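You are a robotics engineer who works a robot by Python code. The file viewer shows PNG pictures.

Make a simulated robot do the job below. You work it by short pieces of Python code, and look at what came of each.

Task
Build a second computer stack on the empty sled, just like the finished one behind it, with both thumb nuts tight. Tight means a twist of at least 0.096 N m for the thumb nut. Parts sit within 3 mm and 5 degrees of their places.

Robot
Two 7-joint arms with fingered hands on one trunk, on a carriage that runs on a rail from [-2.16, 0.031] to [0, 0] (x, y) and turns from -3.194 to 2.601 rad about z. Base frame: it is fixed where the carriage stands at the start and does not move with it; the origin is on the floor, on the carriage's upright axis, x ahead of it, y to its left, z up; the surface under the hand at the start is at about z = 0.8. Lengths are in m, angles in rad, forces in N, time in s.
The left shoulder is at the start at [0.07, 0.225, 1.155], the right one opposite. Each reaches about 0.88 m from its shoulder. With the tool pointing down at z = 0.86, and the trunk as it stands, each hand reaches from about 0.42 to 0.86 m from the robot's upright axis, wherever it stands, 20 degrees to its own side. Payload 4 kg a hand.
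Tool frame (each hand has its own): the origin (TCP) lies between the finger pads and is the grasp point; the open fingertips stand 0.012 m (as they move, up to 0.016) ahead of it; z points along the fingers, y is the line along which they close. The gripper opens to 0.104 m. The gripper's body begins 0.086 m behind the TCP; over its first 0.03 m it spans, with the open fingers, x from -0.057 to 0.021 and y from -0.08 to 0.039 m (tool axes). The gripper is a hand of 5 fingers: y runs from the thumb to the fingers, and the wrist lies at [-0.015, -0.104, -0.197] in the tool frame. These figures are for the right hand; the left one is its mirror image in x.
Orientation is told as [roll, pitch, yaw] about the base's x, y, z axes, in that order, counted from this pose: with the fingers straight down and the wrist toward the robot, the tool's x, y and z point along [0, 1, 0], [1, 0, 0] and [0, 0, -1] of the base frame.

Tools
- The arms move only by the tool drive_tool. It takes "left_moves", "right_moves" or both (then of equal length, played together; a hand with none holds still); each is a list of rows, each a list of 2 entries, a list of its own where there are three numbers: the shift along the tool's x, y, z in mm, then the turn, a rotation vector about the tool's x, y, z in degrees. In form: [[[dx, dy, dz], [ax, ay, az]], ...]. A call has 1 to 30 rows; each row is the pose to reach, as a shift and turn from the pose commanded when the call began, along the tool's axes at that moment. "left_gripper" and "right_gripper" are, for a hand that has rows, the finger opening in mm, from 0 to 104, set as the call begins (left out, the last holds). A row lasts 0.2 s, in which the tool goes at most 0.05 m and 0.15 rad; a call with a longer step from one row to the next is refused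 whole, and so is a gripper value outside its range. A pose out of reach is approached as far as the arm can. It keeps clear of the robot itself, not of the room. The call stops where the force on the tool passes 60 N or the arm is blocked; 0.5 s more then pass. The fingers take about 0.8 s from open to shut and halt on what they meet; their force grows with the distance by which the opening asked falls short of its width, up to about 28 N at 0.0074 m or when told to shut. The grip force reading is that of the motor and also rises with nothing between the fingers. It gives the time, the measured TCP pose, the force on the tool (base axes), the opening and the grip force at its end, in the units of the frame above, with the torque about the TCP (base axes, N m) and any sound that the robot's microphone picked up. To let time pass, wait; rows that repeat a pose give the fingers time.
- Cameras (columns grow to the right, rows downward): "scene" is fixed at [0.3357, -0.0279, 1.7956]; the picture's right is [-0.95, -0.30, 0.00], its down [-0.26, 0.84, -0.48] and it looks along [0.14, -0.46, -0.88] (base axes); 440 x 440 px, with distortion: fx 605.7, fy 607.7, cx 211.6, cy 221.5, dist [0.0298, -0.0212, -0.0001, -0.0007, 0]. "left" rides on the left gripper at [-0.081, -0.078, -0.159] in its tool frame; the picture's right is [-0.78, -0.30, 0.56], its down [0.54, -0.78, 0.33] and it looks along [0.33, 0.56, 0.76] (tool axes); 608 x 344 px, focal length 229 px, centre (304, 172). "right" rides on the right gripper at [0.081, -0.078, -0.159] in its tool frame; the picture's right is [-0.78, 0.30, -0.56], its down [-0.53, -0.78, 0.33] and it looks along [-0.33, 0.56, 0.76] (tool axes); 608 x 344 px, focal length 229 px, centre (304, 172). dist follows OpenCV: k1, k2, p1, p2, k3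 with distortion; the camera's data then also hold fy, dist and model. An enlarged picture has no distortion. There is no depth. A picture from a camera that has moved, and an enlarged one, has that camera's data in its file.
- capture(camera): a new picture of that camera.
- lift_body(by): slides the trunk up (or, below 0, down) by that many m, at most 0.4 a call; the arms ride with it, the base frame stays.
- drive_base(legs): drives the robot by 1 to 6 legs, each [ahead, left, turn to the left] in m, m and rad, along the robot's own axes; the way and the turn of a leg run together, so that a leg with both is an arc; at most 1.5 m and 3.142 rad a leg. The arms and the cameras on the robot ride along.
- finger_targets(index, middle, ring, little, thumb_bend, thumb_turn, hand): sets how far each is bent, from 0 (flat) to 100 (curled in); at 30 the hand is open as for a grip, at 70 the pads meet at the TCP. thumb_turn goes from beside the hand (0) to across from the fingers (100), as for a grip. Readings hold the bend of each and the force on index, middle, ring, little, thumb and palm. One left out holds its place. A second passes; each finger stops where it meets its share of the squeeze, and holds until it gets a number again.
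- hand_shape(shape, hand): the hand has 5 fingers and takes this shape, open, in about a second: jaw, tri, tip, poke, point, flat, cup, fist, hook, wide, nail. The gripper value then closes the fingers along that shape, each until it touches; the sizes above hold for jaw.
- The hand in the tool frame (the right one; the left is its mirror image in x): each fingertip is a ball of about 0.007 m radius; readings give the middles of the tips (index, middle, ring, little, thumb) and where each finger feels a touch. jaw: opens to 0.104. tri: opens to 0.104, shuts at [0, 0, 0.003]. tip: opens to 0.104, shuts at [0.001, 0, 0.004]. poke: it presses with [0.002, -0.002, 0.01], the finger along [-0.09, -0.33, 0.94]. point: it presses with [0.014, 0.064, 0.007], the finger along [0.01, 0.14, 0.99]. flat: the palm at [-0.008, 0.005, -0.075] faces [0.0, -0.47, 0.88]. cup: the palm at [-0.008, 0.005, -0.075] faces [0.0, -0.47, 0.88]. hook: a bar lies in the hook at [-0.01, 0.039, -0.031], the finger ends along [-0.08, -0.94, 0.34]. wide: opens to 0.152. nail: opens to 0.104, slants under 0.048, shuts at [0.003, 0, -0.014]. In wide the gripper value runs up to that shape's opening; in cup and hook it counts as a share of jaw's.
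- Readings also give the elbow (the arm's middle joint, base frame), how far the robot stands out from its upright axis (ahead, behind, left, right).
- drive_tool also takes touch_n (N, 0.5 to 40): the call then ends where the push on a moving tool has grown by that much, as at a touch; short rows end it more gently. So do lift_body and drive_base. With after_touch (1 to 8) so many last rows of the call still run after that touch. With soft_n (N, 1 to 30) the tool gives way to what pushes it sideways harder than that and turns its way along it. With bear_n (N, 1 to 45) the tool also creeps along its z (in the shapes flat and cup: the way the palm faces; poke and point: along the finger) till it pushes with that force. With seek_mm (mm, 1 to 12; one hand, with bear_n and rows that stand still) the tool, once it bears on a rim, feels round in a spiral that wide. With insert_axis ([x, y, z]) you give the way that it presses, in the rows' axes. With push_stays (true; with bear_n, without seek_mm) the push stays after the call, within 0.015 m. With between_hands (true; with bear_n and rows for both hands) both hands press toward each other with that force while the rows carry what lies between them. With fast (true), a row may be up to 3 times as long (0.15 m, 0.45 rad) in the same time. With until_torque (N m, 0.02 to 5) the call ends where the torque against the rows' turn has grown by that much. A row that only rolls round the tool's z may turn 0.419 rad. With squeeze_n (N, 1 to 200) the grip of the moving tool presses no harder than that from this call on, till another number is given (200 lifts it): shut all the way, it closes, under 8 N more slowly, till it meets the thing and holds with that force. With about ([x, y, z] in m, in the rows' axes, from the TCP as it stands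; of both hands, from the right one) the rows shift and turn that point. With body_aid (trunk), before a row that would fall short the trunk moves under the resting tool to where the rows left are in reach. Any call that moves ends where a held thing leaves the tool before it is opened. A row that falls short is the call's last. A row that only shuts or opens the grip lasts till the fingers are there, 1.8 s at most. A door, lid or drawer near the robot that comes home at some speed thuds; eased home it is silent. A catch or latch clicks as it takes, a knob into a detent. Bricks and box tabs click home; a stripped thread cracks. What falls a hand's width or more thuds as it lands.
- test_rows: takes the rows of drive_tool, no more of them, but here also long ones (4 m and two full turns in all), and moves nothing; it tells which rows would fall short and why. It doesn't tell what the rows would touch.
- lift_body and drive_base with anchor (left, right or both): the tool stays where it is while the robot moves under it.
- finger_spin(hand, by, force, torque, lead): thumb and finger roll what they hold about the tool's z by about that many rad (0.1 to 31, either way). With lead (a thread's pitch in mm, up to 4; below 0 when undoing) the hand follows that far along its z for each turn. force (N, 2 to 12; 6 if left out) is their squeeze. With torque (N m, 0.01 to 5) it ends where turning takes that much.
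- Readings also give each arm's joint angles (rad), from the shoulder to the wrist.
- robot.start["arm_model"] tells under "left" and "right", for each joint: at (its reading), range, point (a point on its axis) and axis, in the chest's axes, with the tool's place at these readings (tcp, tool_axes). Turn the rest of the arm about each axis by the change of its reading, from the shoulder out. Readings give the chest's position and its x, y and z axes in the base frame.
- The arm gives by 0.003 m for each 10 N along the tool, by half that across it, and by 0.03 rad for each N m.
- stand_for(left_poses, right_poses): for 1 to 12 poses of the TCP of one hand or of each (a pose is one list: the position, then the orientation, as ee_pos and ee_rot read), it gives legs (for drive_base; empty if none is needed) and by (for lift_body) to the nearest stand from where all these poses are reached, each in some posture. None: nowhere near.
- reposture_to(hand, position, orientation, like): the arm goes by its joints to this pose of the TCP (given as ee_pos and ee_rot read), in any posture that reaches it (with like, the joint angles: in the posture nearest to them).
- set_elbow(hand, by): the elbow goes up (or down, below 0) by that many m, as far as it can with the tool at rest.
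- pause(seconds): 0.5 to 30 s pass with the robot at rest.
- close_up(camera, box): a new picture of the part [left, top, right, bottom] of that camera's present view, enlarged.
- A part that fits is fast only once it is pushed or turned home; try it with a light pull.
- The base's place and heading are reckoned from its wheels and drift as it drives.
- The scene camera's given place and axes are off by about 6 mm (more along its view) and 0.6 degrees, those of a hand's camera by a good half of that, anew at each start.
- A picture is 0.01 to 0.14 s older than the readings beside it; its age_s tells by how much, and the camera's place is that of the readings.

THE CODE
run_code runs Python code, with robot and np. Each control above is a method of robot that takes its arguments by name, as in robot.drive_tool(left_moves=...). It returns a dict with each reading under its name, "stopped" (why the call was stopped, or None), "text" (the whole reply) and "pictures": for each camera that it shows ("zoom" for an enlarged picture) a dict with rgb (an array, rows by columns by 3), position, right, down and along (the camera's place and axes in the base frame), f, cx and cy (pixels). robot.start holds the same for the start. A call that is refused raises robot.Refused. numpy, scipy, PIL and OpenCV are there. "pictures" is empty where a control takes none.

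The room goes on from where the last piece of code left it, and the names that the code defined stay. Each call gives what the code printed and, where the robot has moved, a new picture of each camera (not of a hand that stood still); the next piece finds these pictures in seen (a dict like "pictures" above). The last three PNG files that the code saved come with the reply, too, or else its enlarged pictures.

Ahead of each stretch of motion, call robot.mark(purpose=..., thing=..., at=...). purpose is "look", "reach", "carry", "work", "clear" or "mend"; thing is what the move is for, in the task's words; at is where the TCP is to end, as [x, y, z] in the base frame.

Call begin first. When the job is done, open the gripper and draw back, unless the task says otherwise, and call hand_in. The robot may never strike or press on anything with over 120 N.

Request:
begin()

```text
The code runs in /workdir/runs/start0.
time_s: 0.0
left_ee_pos: [0.6164, -0.0984, 1.2066]
left_ee_rot: [0.0, -0.001, 0.002]
left_contact_force: [0.4, 0.5, -0.2]
left_torque: [-0.02, -0.01, -0.02]
left_finger_gap: 0.1035
left_grip_force: 0.0
left_shape: jaw
left_bend: [30.0, 30.0, 30.0, 30.0, 30.0, 97.0]
left_finger forces: [0.1, 0.0, 0.1, 0.1, 0.0, 0.0]
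left_fingertips: [[-0.0062, 0.058, 0.0021], [0.0108, 0.0587, 0.004], [0.0282, 0.0601, 0.0009], [0.0428, 0.0569, -0.0197], [0.0004, -0.0589, 0.0022]]
left_joint angles: [1.627, -0.269, -0.667, 1.031, 0.44, -1.944, 0.77]
left_elbow: [0.3937, 0.123, 1.1893]
right_ee_pos: [0.392, -0.4364, 1.1193]
right_ee_rot: [0.001, 0.0, 0.0]
right_contact_force: [-0.5, 0.3, 0.2]
right_torque: [0.0, -0.02, -0.03]
right_finger_gap: 0.1039
right_grip_force: 0.0
right_shape: jaw
right_bend: [30.0, 30.0, 30.0, 30.0, 30.0, 97.0]
right_finger forces: [0.1, 0.0, 0.1, 0.0, 0.1, 0.1]
right_fingertips: [[0.0058, 0.058, 0.0031], [-0.0115, 0.0589, 0.0039], [-0.028, 0.0594, 0.0009], [-0.043, 0.0562, -0.0188], [-0.0001, -0.0589, 0.0015]]
right_joint angles: [0.176, 1.293, 0.635, 2.14, 1.438, -1.827, 0.405]
right_elbow: [0.1002, -0.5573, 1.0777]
trunk travel left (down, up): [-0.65, 0.29]
robot x, y, heading: [-0.0039, -0.0007, 0.001]
stands out: [0.693, 2.382, 0.293, 0.627]
chest position: [-0.0005, -0.0002, 1.1547]
chest axes: [[1.0, 0.0, 0.0], [0.0, 1.0, 0.0], [0.0, 0.0, 1.0]]
at 0 s; pictures: scene, right, left
```

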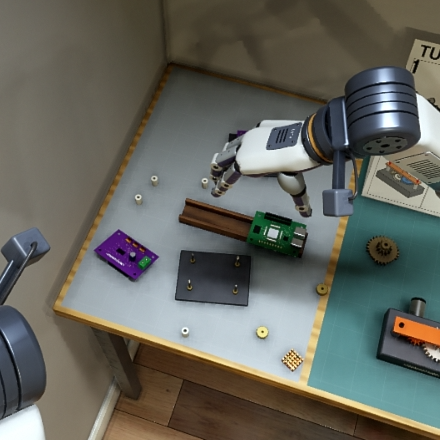

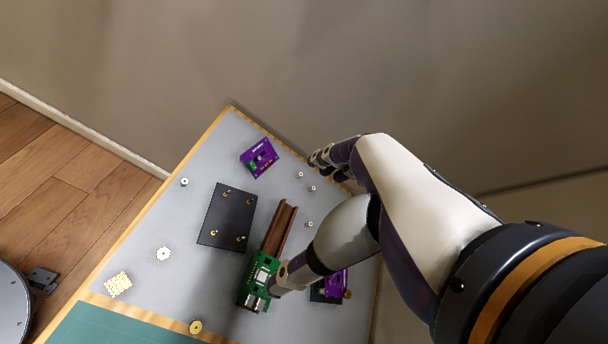

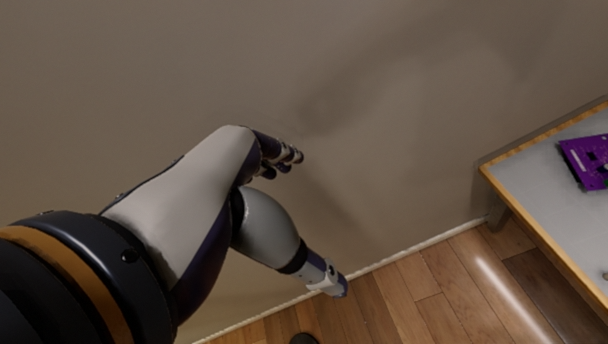

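```python
import pickle
print(robot.start.keys())
for k,v in robot.start['pictures'].items():
    print(k,{a:b for a,b in v.items() if a!='rgb'})
print(robot.start['arm_model'])
r=robot.close_up(camera='scene',box=[80,150,300,370])
print({a:b for a,b in r['pictures']['zoom'].items() if a!='rgb'}, r['pictures']['zoom']['rgb'].shape)
r=robot.close_up(camera='right',box=[200,180,380,340])
r=robot.close_up(camera='right',box=[290,250,370,320])
```

```text
dict_keys(['stopped', 'text', 'time_s', 'left_ee_pos', 'left_ee_rot', 'left_contact_force', 'left_torque', 'left_finger_gap', 'left_grip_force', 'left_shape', 'left_bend', 'left_finger forces', 'left_fingertips', 'left_joint angles', 'left_elbow', 'right_ee_pos', 'right_ee_rot', 'right_contact_force', 'right_torque', 'right_finger_gap', 'right_grip_force', 'right_shape', 'right_bend', 'right_finger forces', 'right_fingertips', 'right_joint angles', 'right_elbow', 'trunk travel left (down, up)', 'robot x, y, heading', 'stands out', 'chest position', 'chest axes', 'pictures', 'arm_model'])
scene {'position': array([ 0.3357, -0.0279,  1.7956]), 'right': array([-0.9548, -0.2972,  0.    ]), 'down': array([-0.2607,  0.8375, -0.4802]), 'along': array([ 0.1427, -0.4585, -0.8771]), 'f': 605.7, 'cx': 211.6, 'cy': 221.5, 'fy': 607.7, 'dist': array([ 0.0298, -0.0212, -0.0001, -0.0007,  0.    ]), 'model': 'radial', 'age_s': 0.059}
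right {'position': array([ 0.3141, -0.3574,  1.2785]), 'right': array([ 0.2973, -0.7768,  0.5552]), 'down': array([-0.7766, -0.535 , -0.3328]), 'along': array([ 0.5556, -0.3322, -0.7622]), 'f': 228.8, 'cx': 304.0, 'cy': 172.0, 'age_s': 0.025}
left {'position': array([ 0.5394, -0.1789,  1.3632]), 'right': array([-0.2959, -0.7772, -0.5552]), 'down': array([-0.7775,  0.5336, -0.3327]), 'along': array([ 0.5549,  0.3333, -0.7623]), 'f': 228.8, 'cx': 304.0, 'cy': 172.0, 'age_s': 0.023}
{'left': {'at': [1.62665, -0.26896, -0.66637, 1.03149, 0.44052, -1.9436, 0.76952], 'range': [[-1.15192, 2.96706], [-0.40143, 2.56563], [-2.56563, 2.56563], [0.03491, 2.51327], [-2.86234, 2.86234], [-2.00713, 2.00713], [-3.00197, 3.00197]], 'point': [[0.07, 0.155, 0.0], [0.07, 0.225, 0.0], [0.1682, 0.1979, 0.0055], [0.3931, 0.1227, 0.0338], [0.4441, 0.0579, 0.0978], [0.5128, -0.083, 0.2486], [0.5459, -0.083, 0.2047]], 'axis': [[0.0, -1.0, 0.0], [-0.0558, 0.0, 0.9984], [-0.9625, 0.2657, -0.0538], [-0.1741, -0.7578, -0.6288], [-0.316, 0.6478, -0.6932], [-0.5552, -0.7187, -0.4186], [-0.6015, -0.0007, 0.7989]], 'slides': [False, False, False, False, False, False, False], 'tcp': [0.6172, -0.0979, 0.0513], 'tool_axes': [[-0.0009, 1.0, 0.0001], [1.0, 0.0009, -0.0004], [-0.0004, 0.0001, -1.0]]}, 'right': {'at': [0.17593, 1.29311, 0.63582, 2.13995, 1.43833, -1.82753, 0.40509], 'range': [[-1.15192, 2.96706], [-0.40143, 2.56563], [-2.56563, 2.56563], [0.03491, 2.51327], [-2.86234, 2.86234], [-2.00713, 2.00713], [-3.00197, 3.00197]], 'point': [[0.07, -0.155, 0.0], [0.07, -0.225, 0.0], [0.0749, -0.3231, -0.0275], [0.1001, -0.5552, -0.0777], [0.1655, -0.5342, 0.0008], [0.2867, -0.4512, 0.1614], [0.3198, -0.4512, 0.1174]], 'axis': [[0.0, -1.0, 0.0], [-0.9846, 0.0, -0.175], [0.048, -0.9617, -0.2699], [-0.72, -0.2206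, 0.6579], [0.5573, 0.3812, 0.7377], [0.3148, -0.9191, 0.2371], [0.6017, 0.0, -0.7987]], 'slides': [False, False, False, False, False, False, False], 'tcp': [0.3911, -0.4362, -0.0359], 'tool_axes': [[0.0, 1.0, 0.0], [1.0, 0.0, -0.0001], [-0.0001, 0.0, -1.0]]}}
{'position': array([ 0.3357, -0.0279,  1.7956]), 'right': array([-0.9548, -0.2972,  0.    ]), 'down': array([-0.2607,  0.8375, -0.4802]), 'along': array([ 0.1427, -0.4585, -0.8771]), 'f': 1212.9, 'cx': 262.9, 'cy': 143.2, 'age_s': 0.059} (440, 440, 3)
at 0 s; pictures: 002_zoom.png, 003_zoom.png, 004_zoom.png
```

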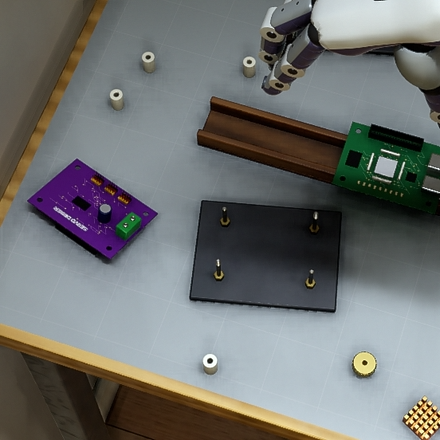

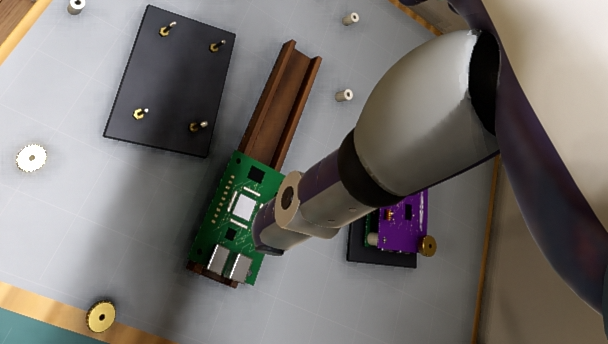

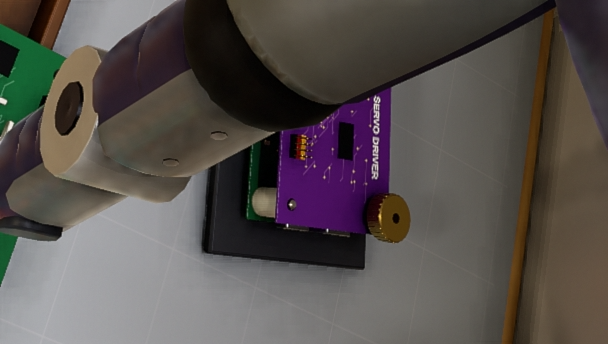

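```python
from PIL import Image
import cv2, os
from scipy.spatial.transform import Rotation as Rot
PICS={}
def zoom(cam,box,name=None,save=True):
    r=robot.close_up(camera=cam,box=box)
    p=r['pictures']['zoom']
    if name: PICS[name]=p
    return p
p=zoom('scene',[165,235,265,315],'s_sled')
p=zoom('scene',[235,195,325,275],'s_green')
p=zoom('scene',[85,215,165,295],'s_purple')
```

```text
at 0 s; pictures: 005_zoom.png, 006_zoom.png, 007_zoom.png
```

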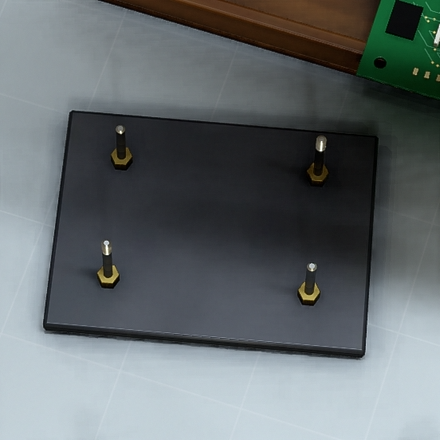

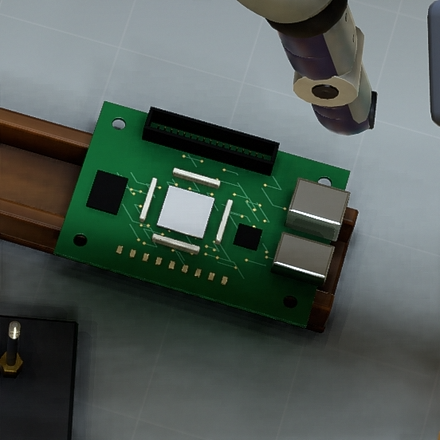

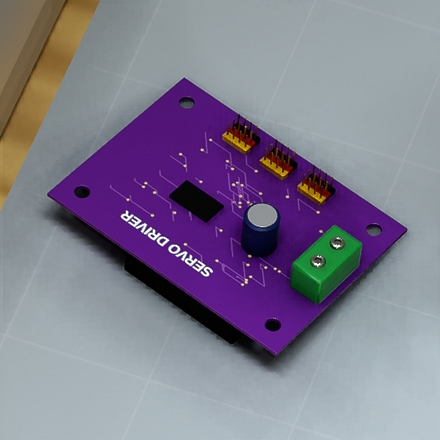

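```python
p=zoom('scene',[240,270,345,375],'s_nuts')
p=zoom('scene',[120,110,280,230],'s_back')
p=zoom('right',[90,240,220,340],'r_nuts')
```

```text
at 0 s; pictures: 008_zoom.png, 009_zoom.png, 010_zoom.png
```

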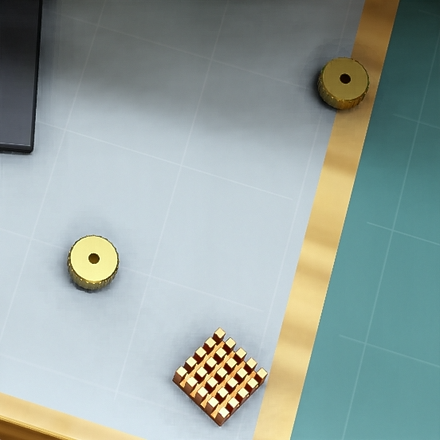

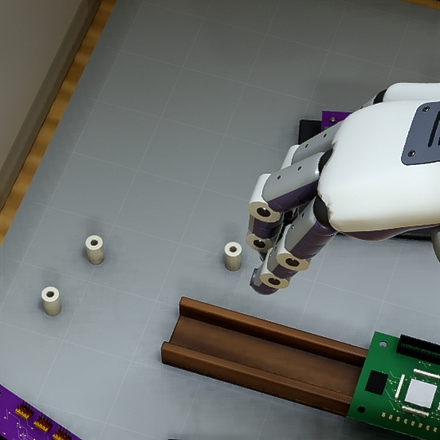

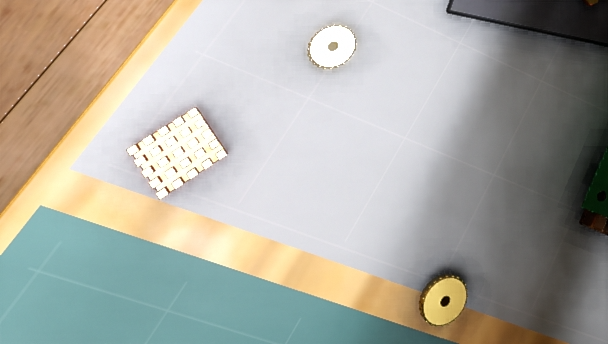

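```python
def ray(p,u,v):
    if 'dist' in p:
        K=np.array([[p['f'],0,p['cx']],[0,p['fy'],p['cy']],[0,0,1]])
        x,y=cv2.undistortPoints(np.array([[[u,v]]],float),K,np.array(p['dist'])).ravel()
    else:
        x=(u-p['cx'])/p['f']; y=(v-p['cy'])/p['f']
    d=x*np.array(p['right'])+y*np.array(p['down'])+np.array(p['along'])
    return np.array(p['position']),d/np.linalg.norm(d)
def onz(p,u,v,z):
    o,d=ray(p,u,v); return o+d*(z-o[2])/d[2]
def tri(*obs):
    A=np.zeros((3,3));b=np.zeros(3);rs=[]
    for p,u,v in obs:
        o,d=ray(p,u,v);M=np.eye(3)-np.outer(d,d);A+=M;b+=M@o;rs.append((o,M))
    X=np.linalg.solve(A,b)
    return X,[round(float(np.linalg.norm(M@(X-o))*1000),2) for o,M in rs]
def proj(p,X):
    d=np.array(X)-p['position'];z=d@p['along']
    return np.array([p['cx']+p['f']*(d@p['right'])/z,p['cy']+p['f']*(d@p['down'])/z])
np.set_printoptions(precision=4,suppress=True,linewidth=160)
S0=robot.start['pictures']['scene'];R0=robot.start['pictures']['right'];L0=robot.start['pictures']['left']
print('nut1',tri((PICS['s_nuts'],94,258),(PICS['r_nuts'],333,46)))
print('nut2',tri((PICS['s_nuts'],345,78),(PICS['r_nuts'],445,301)))
print('hs',tri((PICS['s_nuts'],221,373),(PICS['r_nuts'],177,152)))
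for n,(u,v) in dict(a=(72,111),b=(378,135),c=(365,351),d=(43,324)).items(): print('sled',n,onz(PICS['s_sled'],u,v,0.806))
for n,(u,v) in dict(a=(122,157),b=(318,173),c=(310,292),d=(108,277)).items(): print('standoff',n,onz(PICS['s_sled'],u,v,0.812))
for n,(u,v) in dict(a=(119,124),b=(326,182),c=(290,302),d=(80,240)).items(): print('ghole',n,onz(PICS['s_green'],u,v,0.815))
for n,(u,v) in dict(a=(104,100),b=(351,170),c=(307,328),d=(55,254)).items(): print('gcorner',n,onz(PICS['s_green'],u,v,0.815))
for n,(u,v) in dict(a=(187,102),b=(374,230),c=(273,325),d=(82,192)).items(): print('phole',n,onz(PICS['s_purple'],u,v,0.812))
for n,(u,v) in dict(a=(184,77),b=(408,229),c=(276,356),d=(47,195)).items(): print('pcorner',n,onz(PICS['s_purple'],u,v,0.812))
for n,(u,v) in dict(a=(94,242),b=(50,294),c=(233,249)).items(): print('spacer',n,onz(PICS['s_back'],u,v,0.815))
print('spacer d',onz(S0,185,330,0.815))
for n,(u,v) in dict(a=(168,62),b=(53,312),c=(303,385),d=(440,425)).items(): print('table',n,onz(S0,u,v,0.8))
print('model', onz(R0,330,285,0.83))
```

```text
nut1 (array([ 0.3524, -0.3754,  0.7868]), [0.6, 0.6])
nut2 (array([ 0.269 , -0.4902,  0.7737]), [0.36, 0.36])
hs (array([ 0.2904, -0.3442,  0.7862]), [0.19, 0.19])
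sled a [ 0.5315 -0.4725  0.806 ]
sled b [ 0.408  -0.4995  0.806 ]
sled c [ 0.3877 -0.4073  0.806 ]
sled d [ 0.5125 -0.3803  0.806 ]
standoff a [ 0.5043 -0.4562  0.812 ]
standoff b [ 0.4262 -0.473   0.812 ]
standoff c [ 0.4149 -0.4223  0.812 ]
standoff d [ 0.4932 -0.4046  0.812 ]
ghole a [ 0.4145 -0.5793  0.815 ]
ghole b [ 0.3338 -0.5783  0.815 ]
ghole c [ 0.335  -0.5256  0.815 ]
ghole d [ 0.4154 -0.5273  0.815 ]
gcorner a [ 0.4227 -0.5877  0.815 ]
gcorner b [ 0.326 -0.586  0.815]
gcorner c [ 0.3266 -0.5171  0.815 ]
gcorner d [ 0.4227 -0.5189  0.815 ]
phole a [ 0.6499 -0.4679  0.812 ]
phole b [ 0.5745 -0.4422  0.812 ]
phole c [ 0.594  -0.4009  0.812 ]
phole d [ 0.6705 -0.4267  0.812 ]
pcorner a [ 0.6543 -0.4764  0.812 ]
pcorner b [ 0.5641 -0.4458  0.812 ]
pcorner c [ 0.5892 -0.3911  0.812 ]
pcorner d [ 0.6811 -0.4223  0.812 ]
spacer a [ 0.6285 -0.5981  0.815 ]
spacer b [ 0.6429 -0.5493  0.815 ]
spacer c [ 0.5341 -0.6214  0.815 ]
spacer d [ 0.4763 -0.3295  0.815 ]
table a [ 0.7061 -0.8978  0.8   ]
table b [ 0.7065 -0.2972  0.8   ]
table c [ 0.2654 -0.3035  0.8   ]
table d [ 0.0454 -0.3074  0.8   ]
model [ 0.421 -0.713  0.83 ]
at 0 s; pictures: none, as the robot has not moved
```

```python
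p=zoom('right',[185,175,275,260],'r_sled')
p=zoom('right',[225,125,325,200],'r_purple')
p=zoom('left',[520,110,608,200],'l_purple')
```

```text
at 0 s; pictures: 011_zoom.png, 012_zoom.png, 013_zoom.png
```

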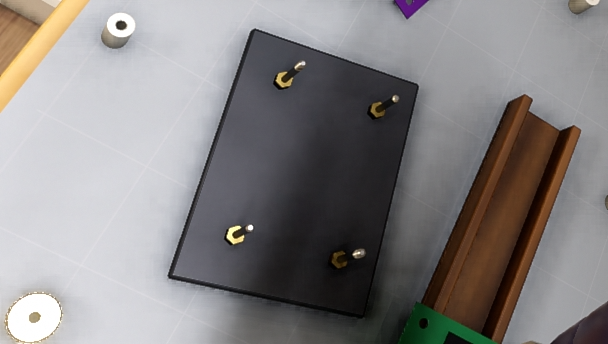

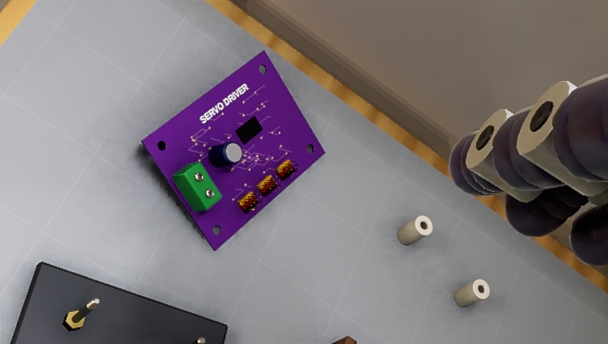

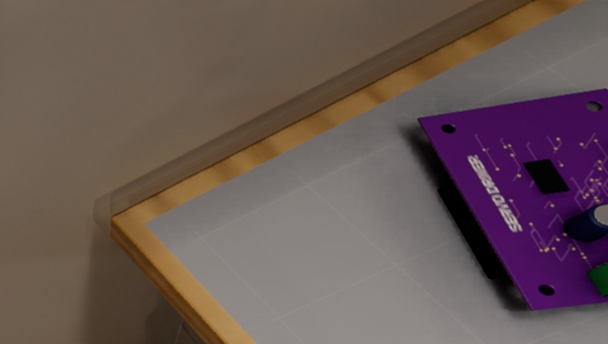

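```python
sp,rp,lp=PICS['s_purple'],PICS['r_purple'],PICS['l_purple']
print('a',tri((sp,187,102),(rp,311,148),(lp,595,106)))
print('b',tri((sp,374,230),(rp,217,230)))
print('c',tri((sp,273,325),(rp,161,146),(lp,546,290)))
print('d',tri((sp,82,192),(rp,262,69),(lp,448,129)))
print('a',tri((rp,311,148),(lp,595,106)))
print('c',tri((rp,161,146),(lp,546,290)))
print('d',tri((rp,262,69),(lp,448,129)))
ss,rs=PICS['s_sled'],PICS['r_sled']
print('sled')
for a,b in [((72,111),(419,85)),((378,135),(364,317)),((365,351),(169,275)),((43,324),(253,29)),((120,130),(396,98)),((321,141),(361,253)),((312,267),(250,228)),((106,244),(302,64)),((122,157),(376,109)),((318,173),(338,259)),((310,292),(235,235)),((108,277),(284,79))]:
    print(tri((ss,*a),(rs,*b)))
print('spacers')
print(tri((PICS['s_back'],94,242),(rp,481,289)))
print(tri((PICS['s_back'],50,294),(rp,423,225)))
```

```text
a (array([ 0.6517, -0.4768,  0.8003]), [4.04, 1.67, 2.66])
b (array([ 0.5818, -0.4545,  0.7862]), [1.65, 1.65])
c (array([ 0.5919, -0.4043,  0.8128]), [4.11, 1.64, 2.87])
d (array([ 0.6681, -0.4297,  0.8127]), [3.94, 1.37, 2.93])
a (array([ 0.6493, -0.4774,  0.8033]), [0.34, 0.34])
c (array([ 0.5896, -0.4053,  0.8164]), [0.38, 0.38])
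d (array([ 0.6652, -0.4303,  0.8164]), [0.31, 0.31])
sled
(array([ 0.5359, -0.4814,  0.7902]), [1.94, 1.94])
(array([ 0.411 , -0.5121,  0.782 ]), [1.63, 1.63])
(array([ 0.3898, -0.4154,  0.7859]), [1.06, 1.06])
(array([ 0.5166, -0.3876,  0.7873]), [0.94, 0.94])
(array([ 0.5086, -0.4654,  0.8206]), [2.01, 2.01])
(array([ 0.4297, -0.4854,  0.8187]), [1.8, 1.8])
(array([ 0.4182, -0.433 ,  0.8137]), [1.5, 1.5])
(array([ 0.4975, -0.414 ,  0.8247]), [1.52, 1.52])
(array([ 0.5081, -0.4645,  0.7959]), [1.51, 1.51])
(array([ 0.4294, -0.484 ,  0.7899]), [1.46, 1.46])
(array([ 0.4179, -0.4325,  0.7887]), [1.37, 1.37])
(array([ 0.498 , -0.4136,  0.7924]), [2.01, 2.01])
spacers
(array([ 0.6315, -0.6047,  0.8066]), [1.5, 1.5])
(array([ 0.6463, -0.5556,  0.8061]), [1.43, 1.43])
at 0 s; pictures: none, as the robot has not moved
```

```python
import time
R00=np.array([[0,1,0],[1,0,0],[0,0,-1.]]).T
def Rt(rpy): return Rot.from_euler('xyz',rpy).as_matrix()@R00
def Ryaw(deg): return Rt([0,0,np.radians(deg)])
def rpy_of(R): return Rot.from_matrix(R@R00.T).as_euler('xyz')
LAST=dict(robot.start)
def pose(r=None,h='right'):
    r=r or LAST
    return np.array(r[h+'_ee_pos']),Rt(r[h+'_ee_rot'])
def mosaic(cam,box,name,s=6):
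    W,H=(440,440) if cam=='scene' else (608,344)
    base=robot.start['pictures'][cam]
    f=base['f']*s
    l,t,r,b=box
    ow,oh=int((r-l)*s),int((b-t)*s)
    cx=(base['cx']-l)*s; cy=(base['cy']-t)*s
    out=np.zeros((oh,ow,3),np.uint8)
    tw,th=W/s,H/s
    nx=int(np.ceil((r-l)/(tw-2))); ny=int(np.ceil((b-t)/(th-2)))
    for j in range(ny):
        for i in range(nx):
            x0=min(max(l-1+i*(tw-2),0),W-tw); y0=min(max(t-1+j*(th-2),0),H-th)
            p=robot.close_up(camera=cam,box=[x0,y0,x0+tw,y0+th])['pictures']['zoom']
            k=f/p['f']
            M=np.array([[k,0,cx-k*p['cx']],[0,k,cy-k*p['cy']]])
            w=cv2.warpAffine(p['rgb'],M,(ow,oh),flags=cv2.INTER_CUBIC,borderMode=cv2.BORDER_REPLICATE)
            m=cv2.warpAffine(np.ones(p['rgb'].shape[:2],np.uint8),M,(ow,oh),flags=cv2.INTER_NEAREST)>0
            out[m]=w[m]
    q={k:p[k] for k in ('position','right','down','along')}
    q.update(f=f,cx=cx,cy=cy,rgb=out,cam=cam,tcp=pose(h='left' if cam=='left' else 'right'))
    PICS[name]=q
    return q
def show(name,box=None,k=1,fn=None,marks=None,gain=1,gamma=1):
    q=PICS[name] if isinstance(name,str) else name
    im=q['rgb']
    l,t=0,0
    if box is not None:
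        l,t,r,b=[int(round(x)) for x in box]; l=max(l,0);t=max(t,0); im=im[t:b,l:r]
    im=(np.clip((im/255.)**gamma*gain,0,1)*255).astype(np.uint8)
    im=cv2.resize(im,None,fx=k,fy=k,interpolation=cv2.INTER_CUBIC if k>=1 else cv2.INTER_AREA)
    if marks is not None:
        for u,v in marks:
            cv2.drawMarker(im,(int(round((u-l+.5)*k-.5)),int(round((v-t+.5)*k-.5))),(255,0,0),cv2.MARKER_CROSS,9,1)
    Image.fromarray(im).save(fn or ((name if isinstance(name,str) else 'pic')+'.png'))
t0=time.time()
mosaic('scene',[85,160,340,378],'S0')
print(time.time()-t0)
mosaic('right',[95,130,365,340],'R0')
print(time.time()-t0)
show('S0');show('R0')
```

```text
15.274292945861816
25.57734179496765
at 0 s; pictures: S0.png, R0.png
```

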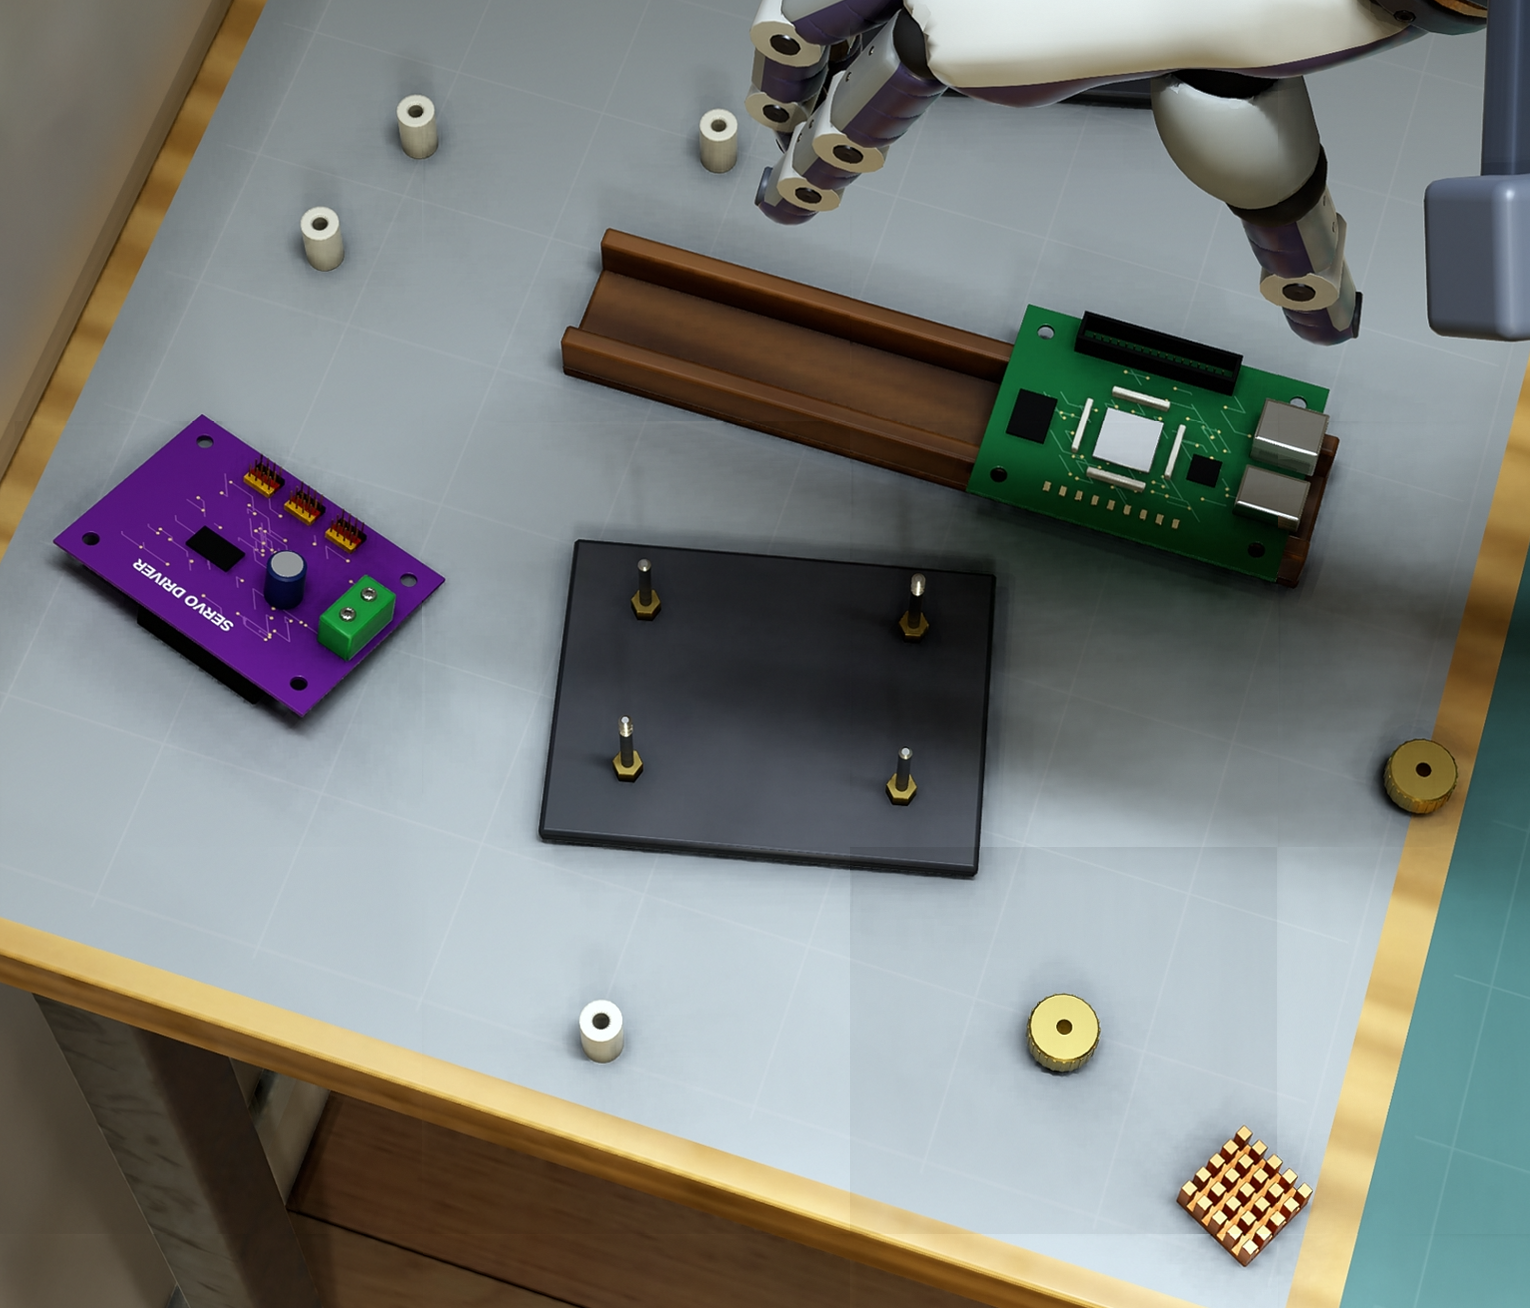

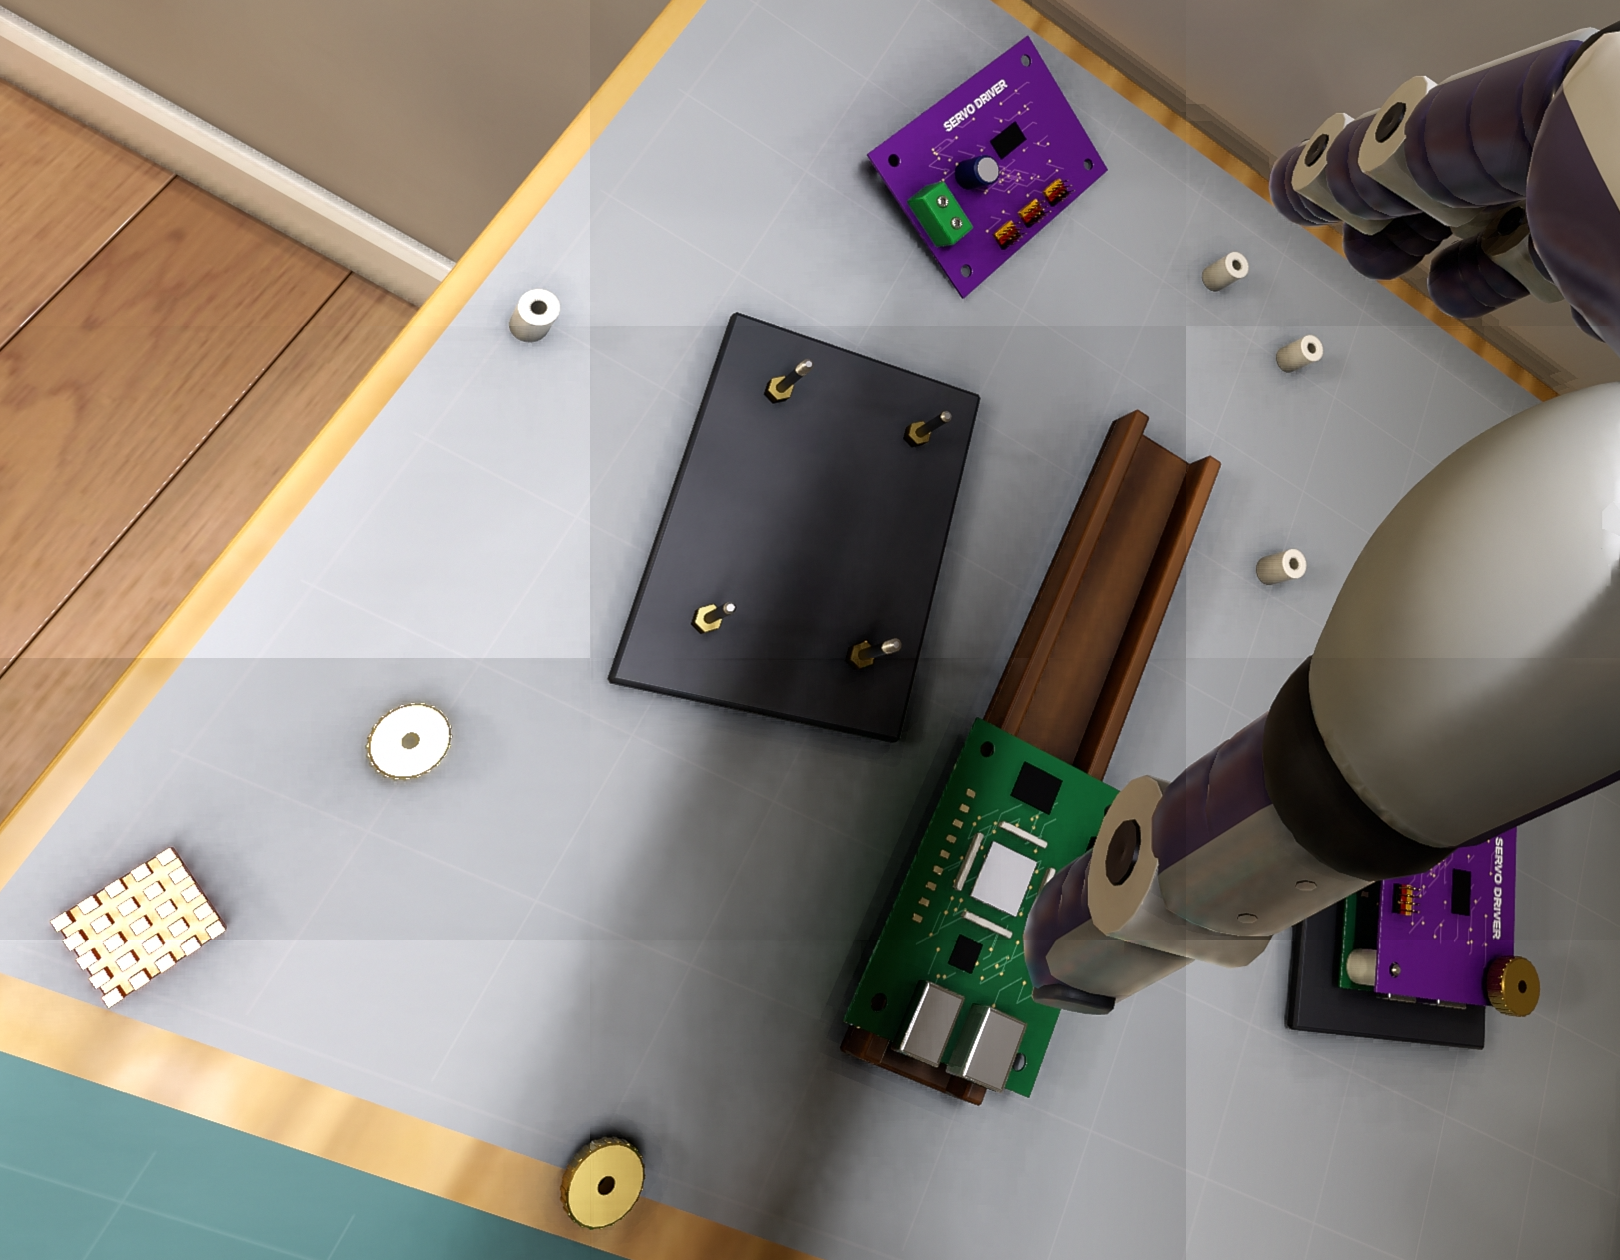

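```python
from scipy.spatial.transform import Slerp
from scipy.interpolate import PchipInterpolator, CubicSpline
def row_of(P0,R0_,P,R):
    return [list(map(float,R0_.T@(np.array(P)-P0)*1000)),list(map(float,np.degrees(Rot.from_matrix(R0_.T@R).as_rotvec())))]
def plan(wps,vmax=0.042,wmax=0.135,h='right',start=None,nmin=2,ease=True):
    P0,R0_=start or pose(h=h)
    Ps=[P0]+[np.array(w[0],float) for w in wps]; Rs=[R0_]+[w[1] for w in wps]
    c=[max(np.linalg.norm(Ps[i+1]-Ps[i])/vmax,Rot.from_matrix(Rs[i].T@Rs[i+1]).magnitude()/wmax,1e-3) for i in range(len(wps))]
    s=np.r_[0,np.cumsum(c)]
    fp=PchipInterpolator(s,np.array(Ps)); fr=Slerp(s,Rot.from_matrix(Rs))
    n=max(nmin,int(np.ceil(s[-1])))
    while True:
        w=np.ones(n)
        if ease and n>=3:
            w[0]=.55;w[-1]=.4
            if n>=6: w[-2]=.75
        t=np.cumsum(w)/w.sum()*s[-1]; t[-1]=s[-1]
        P=fp(t);R=fr(t).as_matrix()
        dP=np.linalg.norm(np.diff(np.vstack([P0,P]),axis=0),axis=1).max()
        RR=[R0_]+list(R)
        dR=max(Rot.from_matrix(RR[i].T@RR[i+1]).magnitude() for i in range(n))
        if dP<=min(vmax*1.12,0.0495) and dR<=min(wmax*1.08,0.148): break
        n+=1
    return [row_of(P0,R0_,P[i],R[i]) for i in range(n)]
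def rep(r,h='right',tips=False):
    global LAST
    LAST=r
    P,R=pose(r,h)
    print('t %.1f'%r['time_s'],'stop:',r['stopped'],'| P',P,'rpy',np.degrees(r[h+'_ee_rot']).round(2),'F',r[h+'_contact_force'],'T',r[h+'_torque'],'gap',r[h+'_finger_gap'],'grip',r[h+'_grip_force'],'ff',r[h+'_finger forces'])
    if tips: print(np.array(r[h+'_fingertips'])*1000, r[h+'_bend'])
    for k in r:
        if 'sound' in k or 'touch' in k: print(k,r[k])
    return r
def test(wps,h='right'):
    P0,R0_=pose(h=h)
    r=robot.test_rows(**{h+'_moves':[row_of(P0,R0_,p,R) for p,R in wps]})
    print(r['text'])
def go(wps,h='right',vmax=0.042,wmax=0.135,nmin=2,tips=False,hold=0,**kw):
    rows=plan(wps,vmax,wmax,h,nmin=nmin)
    rows+= [rows[-1]]*hold
    if 'grip' in kw: kw[h+'_gripper']=kw.pop('grip')
    r=robot.drive_tool(**{h+'_moves':rows},**kw)
    print(len(rows),'rows',end=' ')
    return rep(r,h,tips)
test([((0.385,-0.5,1.02),Ryaw(-45)),((0.378,-0.563,0.92),Ryaw(-90)),((0.378,-0.563,0.81),Ryaw(-90)),((0.463,-0.45,0.85),Ryaw(-78)),((0.29,-0.344,0.8),Ryaw(-45))])
test([((0.5,-0.45,1.0),Ryaw(35)),((0.62,-0.44,0.9),Ryaw(71)),((0.62,-0.44,0.80),Ryaw(71))])
test([((0.5,-0.45,1.0),Ryaw(-55)),((0.62,-0.44,0.80),Ryaw(-109)),((0.46,-0.45,0.85),Ryaw(-180)),((0.46,-0.45,0.85),Ryaw(-258))])
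test([((0.5,-0.45,1.0),Ryaw(-35)),((0.63,-0.605,0.8),Ryaw(-45))])
```

```text
right hand would fall short: row 5 (row 5: joint 4 at its end (1 is at the shoulder); short by 0.048 m and 0.14 rad; the last pose is in reach with the trunk moved by 0.05 m; with body_aid the robot looks for a place from which the rows are in reach)
right fingertips at the last pose, as now bent (base frame): [[0.334, -0.381, 0.797], [0.323, -0.394, 0.796], [0.311, -0.406, 0.8], [0.299, -0.415, 0.819], [0.247, -0.302, 0.798]]
every row is in reach
right fingertips at the last pose, as now bent (base frame): [[0.632, -0.383, 0.797], [0.649, -0.388, 0.796], [0.665, -0.393, 0.8], [0.678, -0.4, 0.819], [0.6, -0.496, 0.798]]
right hand would fall short: row 3, 4 (row 3: joint 6, 7 at its end (1 is at the shoulder); short by 0.06 m and 0.454 rad; another posture of the arm reaches the last pose; with body_aid the robot looks for a place from which the rows are in reach)
right fingertips at the last pose, as now bent (base frame): [[0.441, -0.395, 0.847], [0.458, -0.39, 0.846], [0.474, -0.387, 0.85], [0.489, -0.385, 0.869], [0.471, -0.508, 0.848]]
every row is in reach
right fingertips at the last pose, as now bent (base frame): [[0.674, -0.642, 0.797], [0.663, -0.655, 0.796], [0.651, -0.667, 0.8], [0.639, -0.676, 0.819], [0.587, -0.563, 0.798]]
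at 0 s; pictures: scene
```

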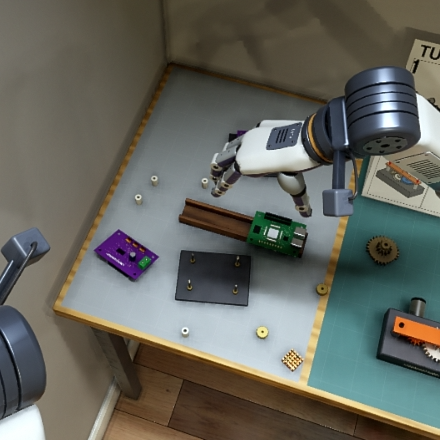

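```python
robot.mark(purpose='reach',thing='green computer board',at=[0.378,-0.563,0.92])
rep(robot.hand_shape(shape='tri',hand='right'),tips=True)
r=go([((0.378,-0.56,0.92),Ryaw(-90))],grip=86,tips=True)
print(r['text'])
```

```text
t 0.9 stop: None | P [ 0.3919 -0.4364  1.1193] rpy [0.06 0.   0.  ] F [0.2, 0.2, 0.7] T [0.01, -0.01, 0.0] gap 0.1019 grip 0.0 ff [0.0, 0.1, 0.0, 0.0, 0.1, 0.0]
[[  8.8  57.9   2.9]
 [ -8.8  58.5   4.7]
 [-25.4  -7.8 -50.1]
 [-36.9  -8.4 -55.8]
 [ -0.1 -58.9   1.5]] [31.0, 30.0, 92.0, 92.0, 30.0, 97.0]
13 rows t 4.0 stop: None | P [ 0.3768 -0.5601  0.9182] rpy [  0.17   0.11 -90.07] F [-0.3, -1.5, 0.7] T [0.06, 0.0, -0.02] gap 0.0864 grip 0.0 ff [0.0, 0.0, 0.1, 0.0, 0.0, 0.1]
[[  8.7  49.9   3.9]
 [ -8.1  50.5   3.9]
 [-25.3  -7.3 -56.5]
 [-35.7  -7.6 -62.7]
 [ -0.7 -50.6   3.3]] [37.0, 37.0, 95.0, 96.0, 37.0, 98.0]
time_s: 4.0
left_ee_pos: [0.6164, -0.0983, 1.2063]
left_ee_rot: [0.0, -0.001, 0.0]
left_contact_force: [0.5, 0.0, 0.2]
left_torque: [0.02, 0.01, 0.02]
left_finger_gap: 0.1035
left_grip_force: 0.0
left_shape: jaw
left_bend: [30.0, 30.0, 30.0, 30.0, 30.0, 97.0]
left_finger forces: [0.0, 0.0, 0.0, 0.0, 0.0, 0.0]
left_fingertips: [[-0.0062, 0.058, 0.0021], [0.0108, 0.0587, 0.004], [0.0282, 0.0601, 0.0009], [0.0428, 0.0569, -0.0197], [0.0004, -0.0589, 0.0022]]
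left_joint angles: [1.623, -0.269, -0.668, 1.035, 0.44, -1.944, 0.77]
left_elbow: [0.3937, 0.123, 1.1893]
right_ee_pos: [0.3768, -0.5601, 0.9182]
right_ee_rot: [0.003, 0.002, -1.572]
right_contact_force: [-0.3, -1.5, 0.7]
right_torque: [0.06, 0.0, -0.02]
right_finger_gap: 0.0864
right_grip_force: 0.0
right_shape: tri
right_bend: [37.0, 37.0, 95.0, 96.0, 37.0, 98.0]
right_finger forces: [0.0, 0.0, 0.1, 0.0, 0.0, 0.1]
right_fingertips: [[0.0087, 0.0499, 0.0039], [-0.0081, 0.0505, 0.0039], [-0.0253, -0.0073, -0.0565], [-0.0357, -0.0076, -0.0627], [-0.0007, -0.0506, 0.0033]]
right_joint angles: [-0.375, 1.323, 0.41, 2.059, 0.747, -1.899, 1.806]
right_elbow: [0.057, -0.5563, 1.0776]
right joints allow a turn about the tool's z of: [0.175, -4.538]
trunk travel left (down, up): [-0.65, 0.29]
robot x, y, heading: [-0.0039, -0.0007, 0.001]
stands out: [0.693, 2.382, 0.293, 0.635]
chest position: [-0.0001, -0.0009, 1.1566]
chest axes: [[1.0, 0.0, 0.0], [0.0, 1.0, -0.0001], [0.0, 0.0001, 1.0]]
at 4 s; pictures: scene, right
```

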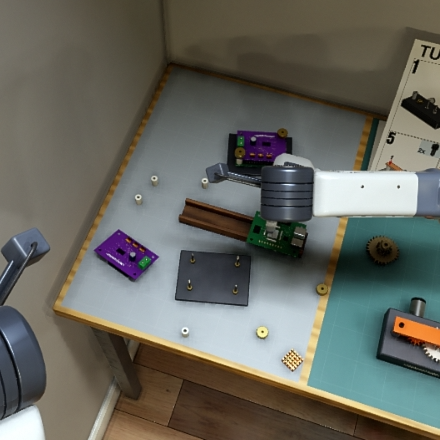

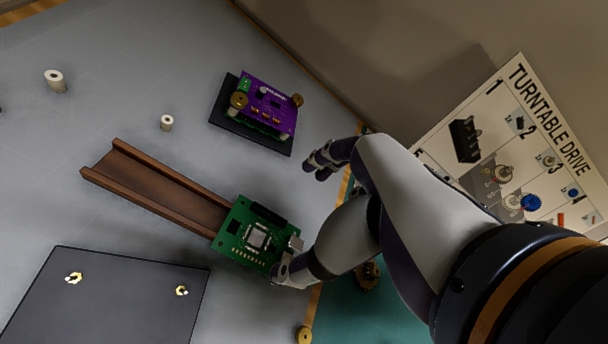

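```python
mosaic('right',[30,55,330,344],'R1')
mosaic('scene',[222,112,294,184],'S1')
show('R1');show('S1',k=2,gamma=0.8)
show('R1',box=[1050,60,1680,630],k=2,fn='model.png',gamma=0.7)
```

```text
at 4 s; pictures: R1.png, S1.png, model.png
```

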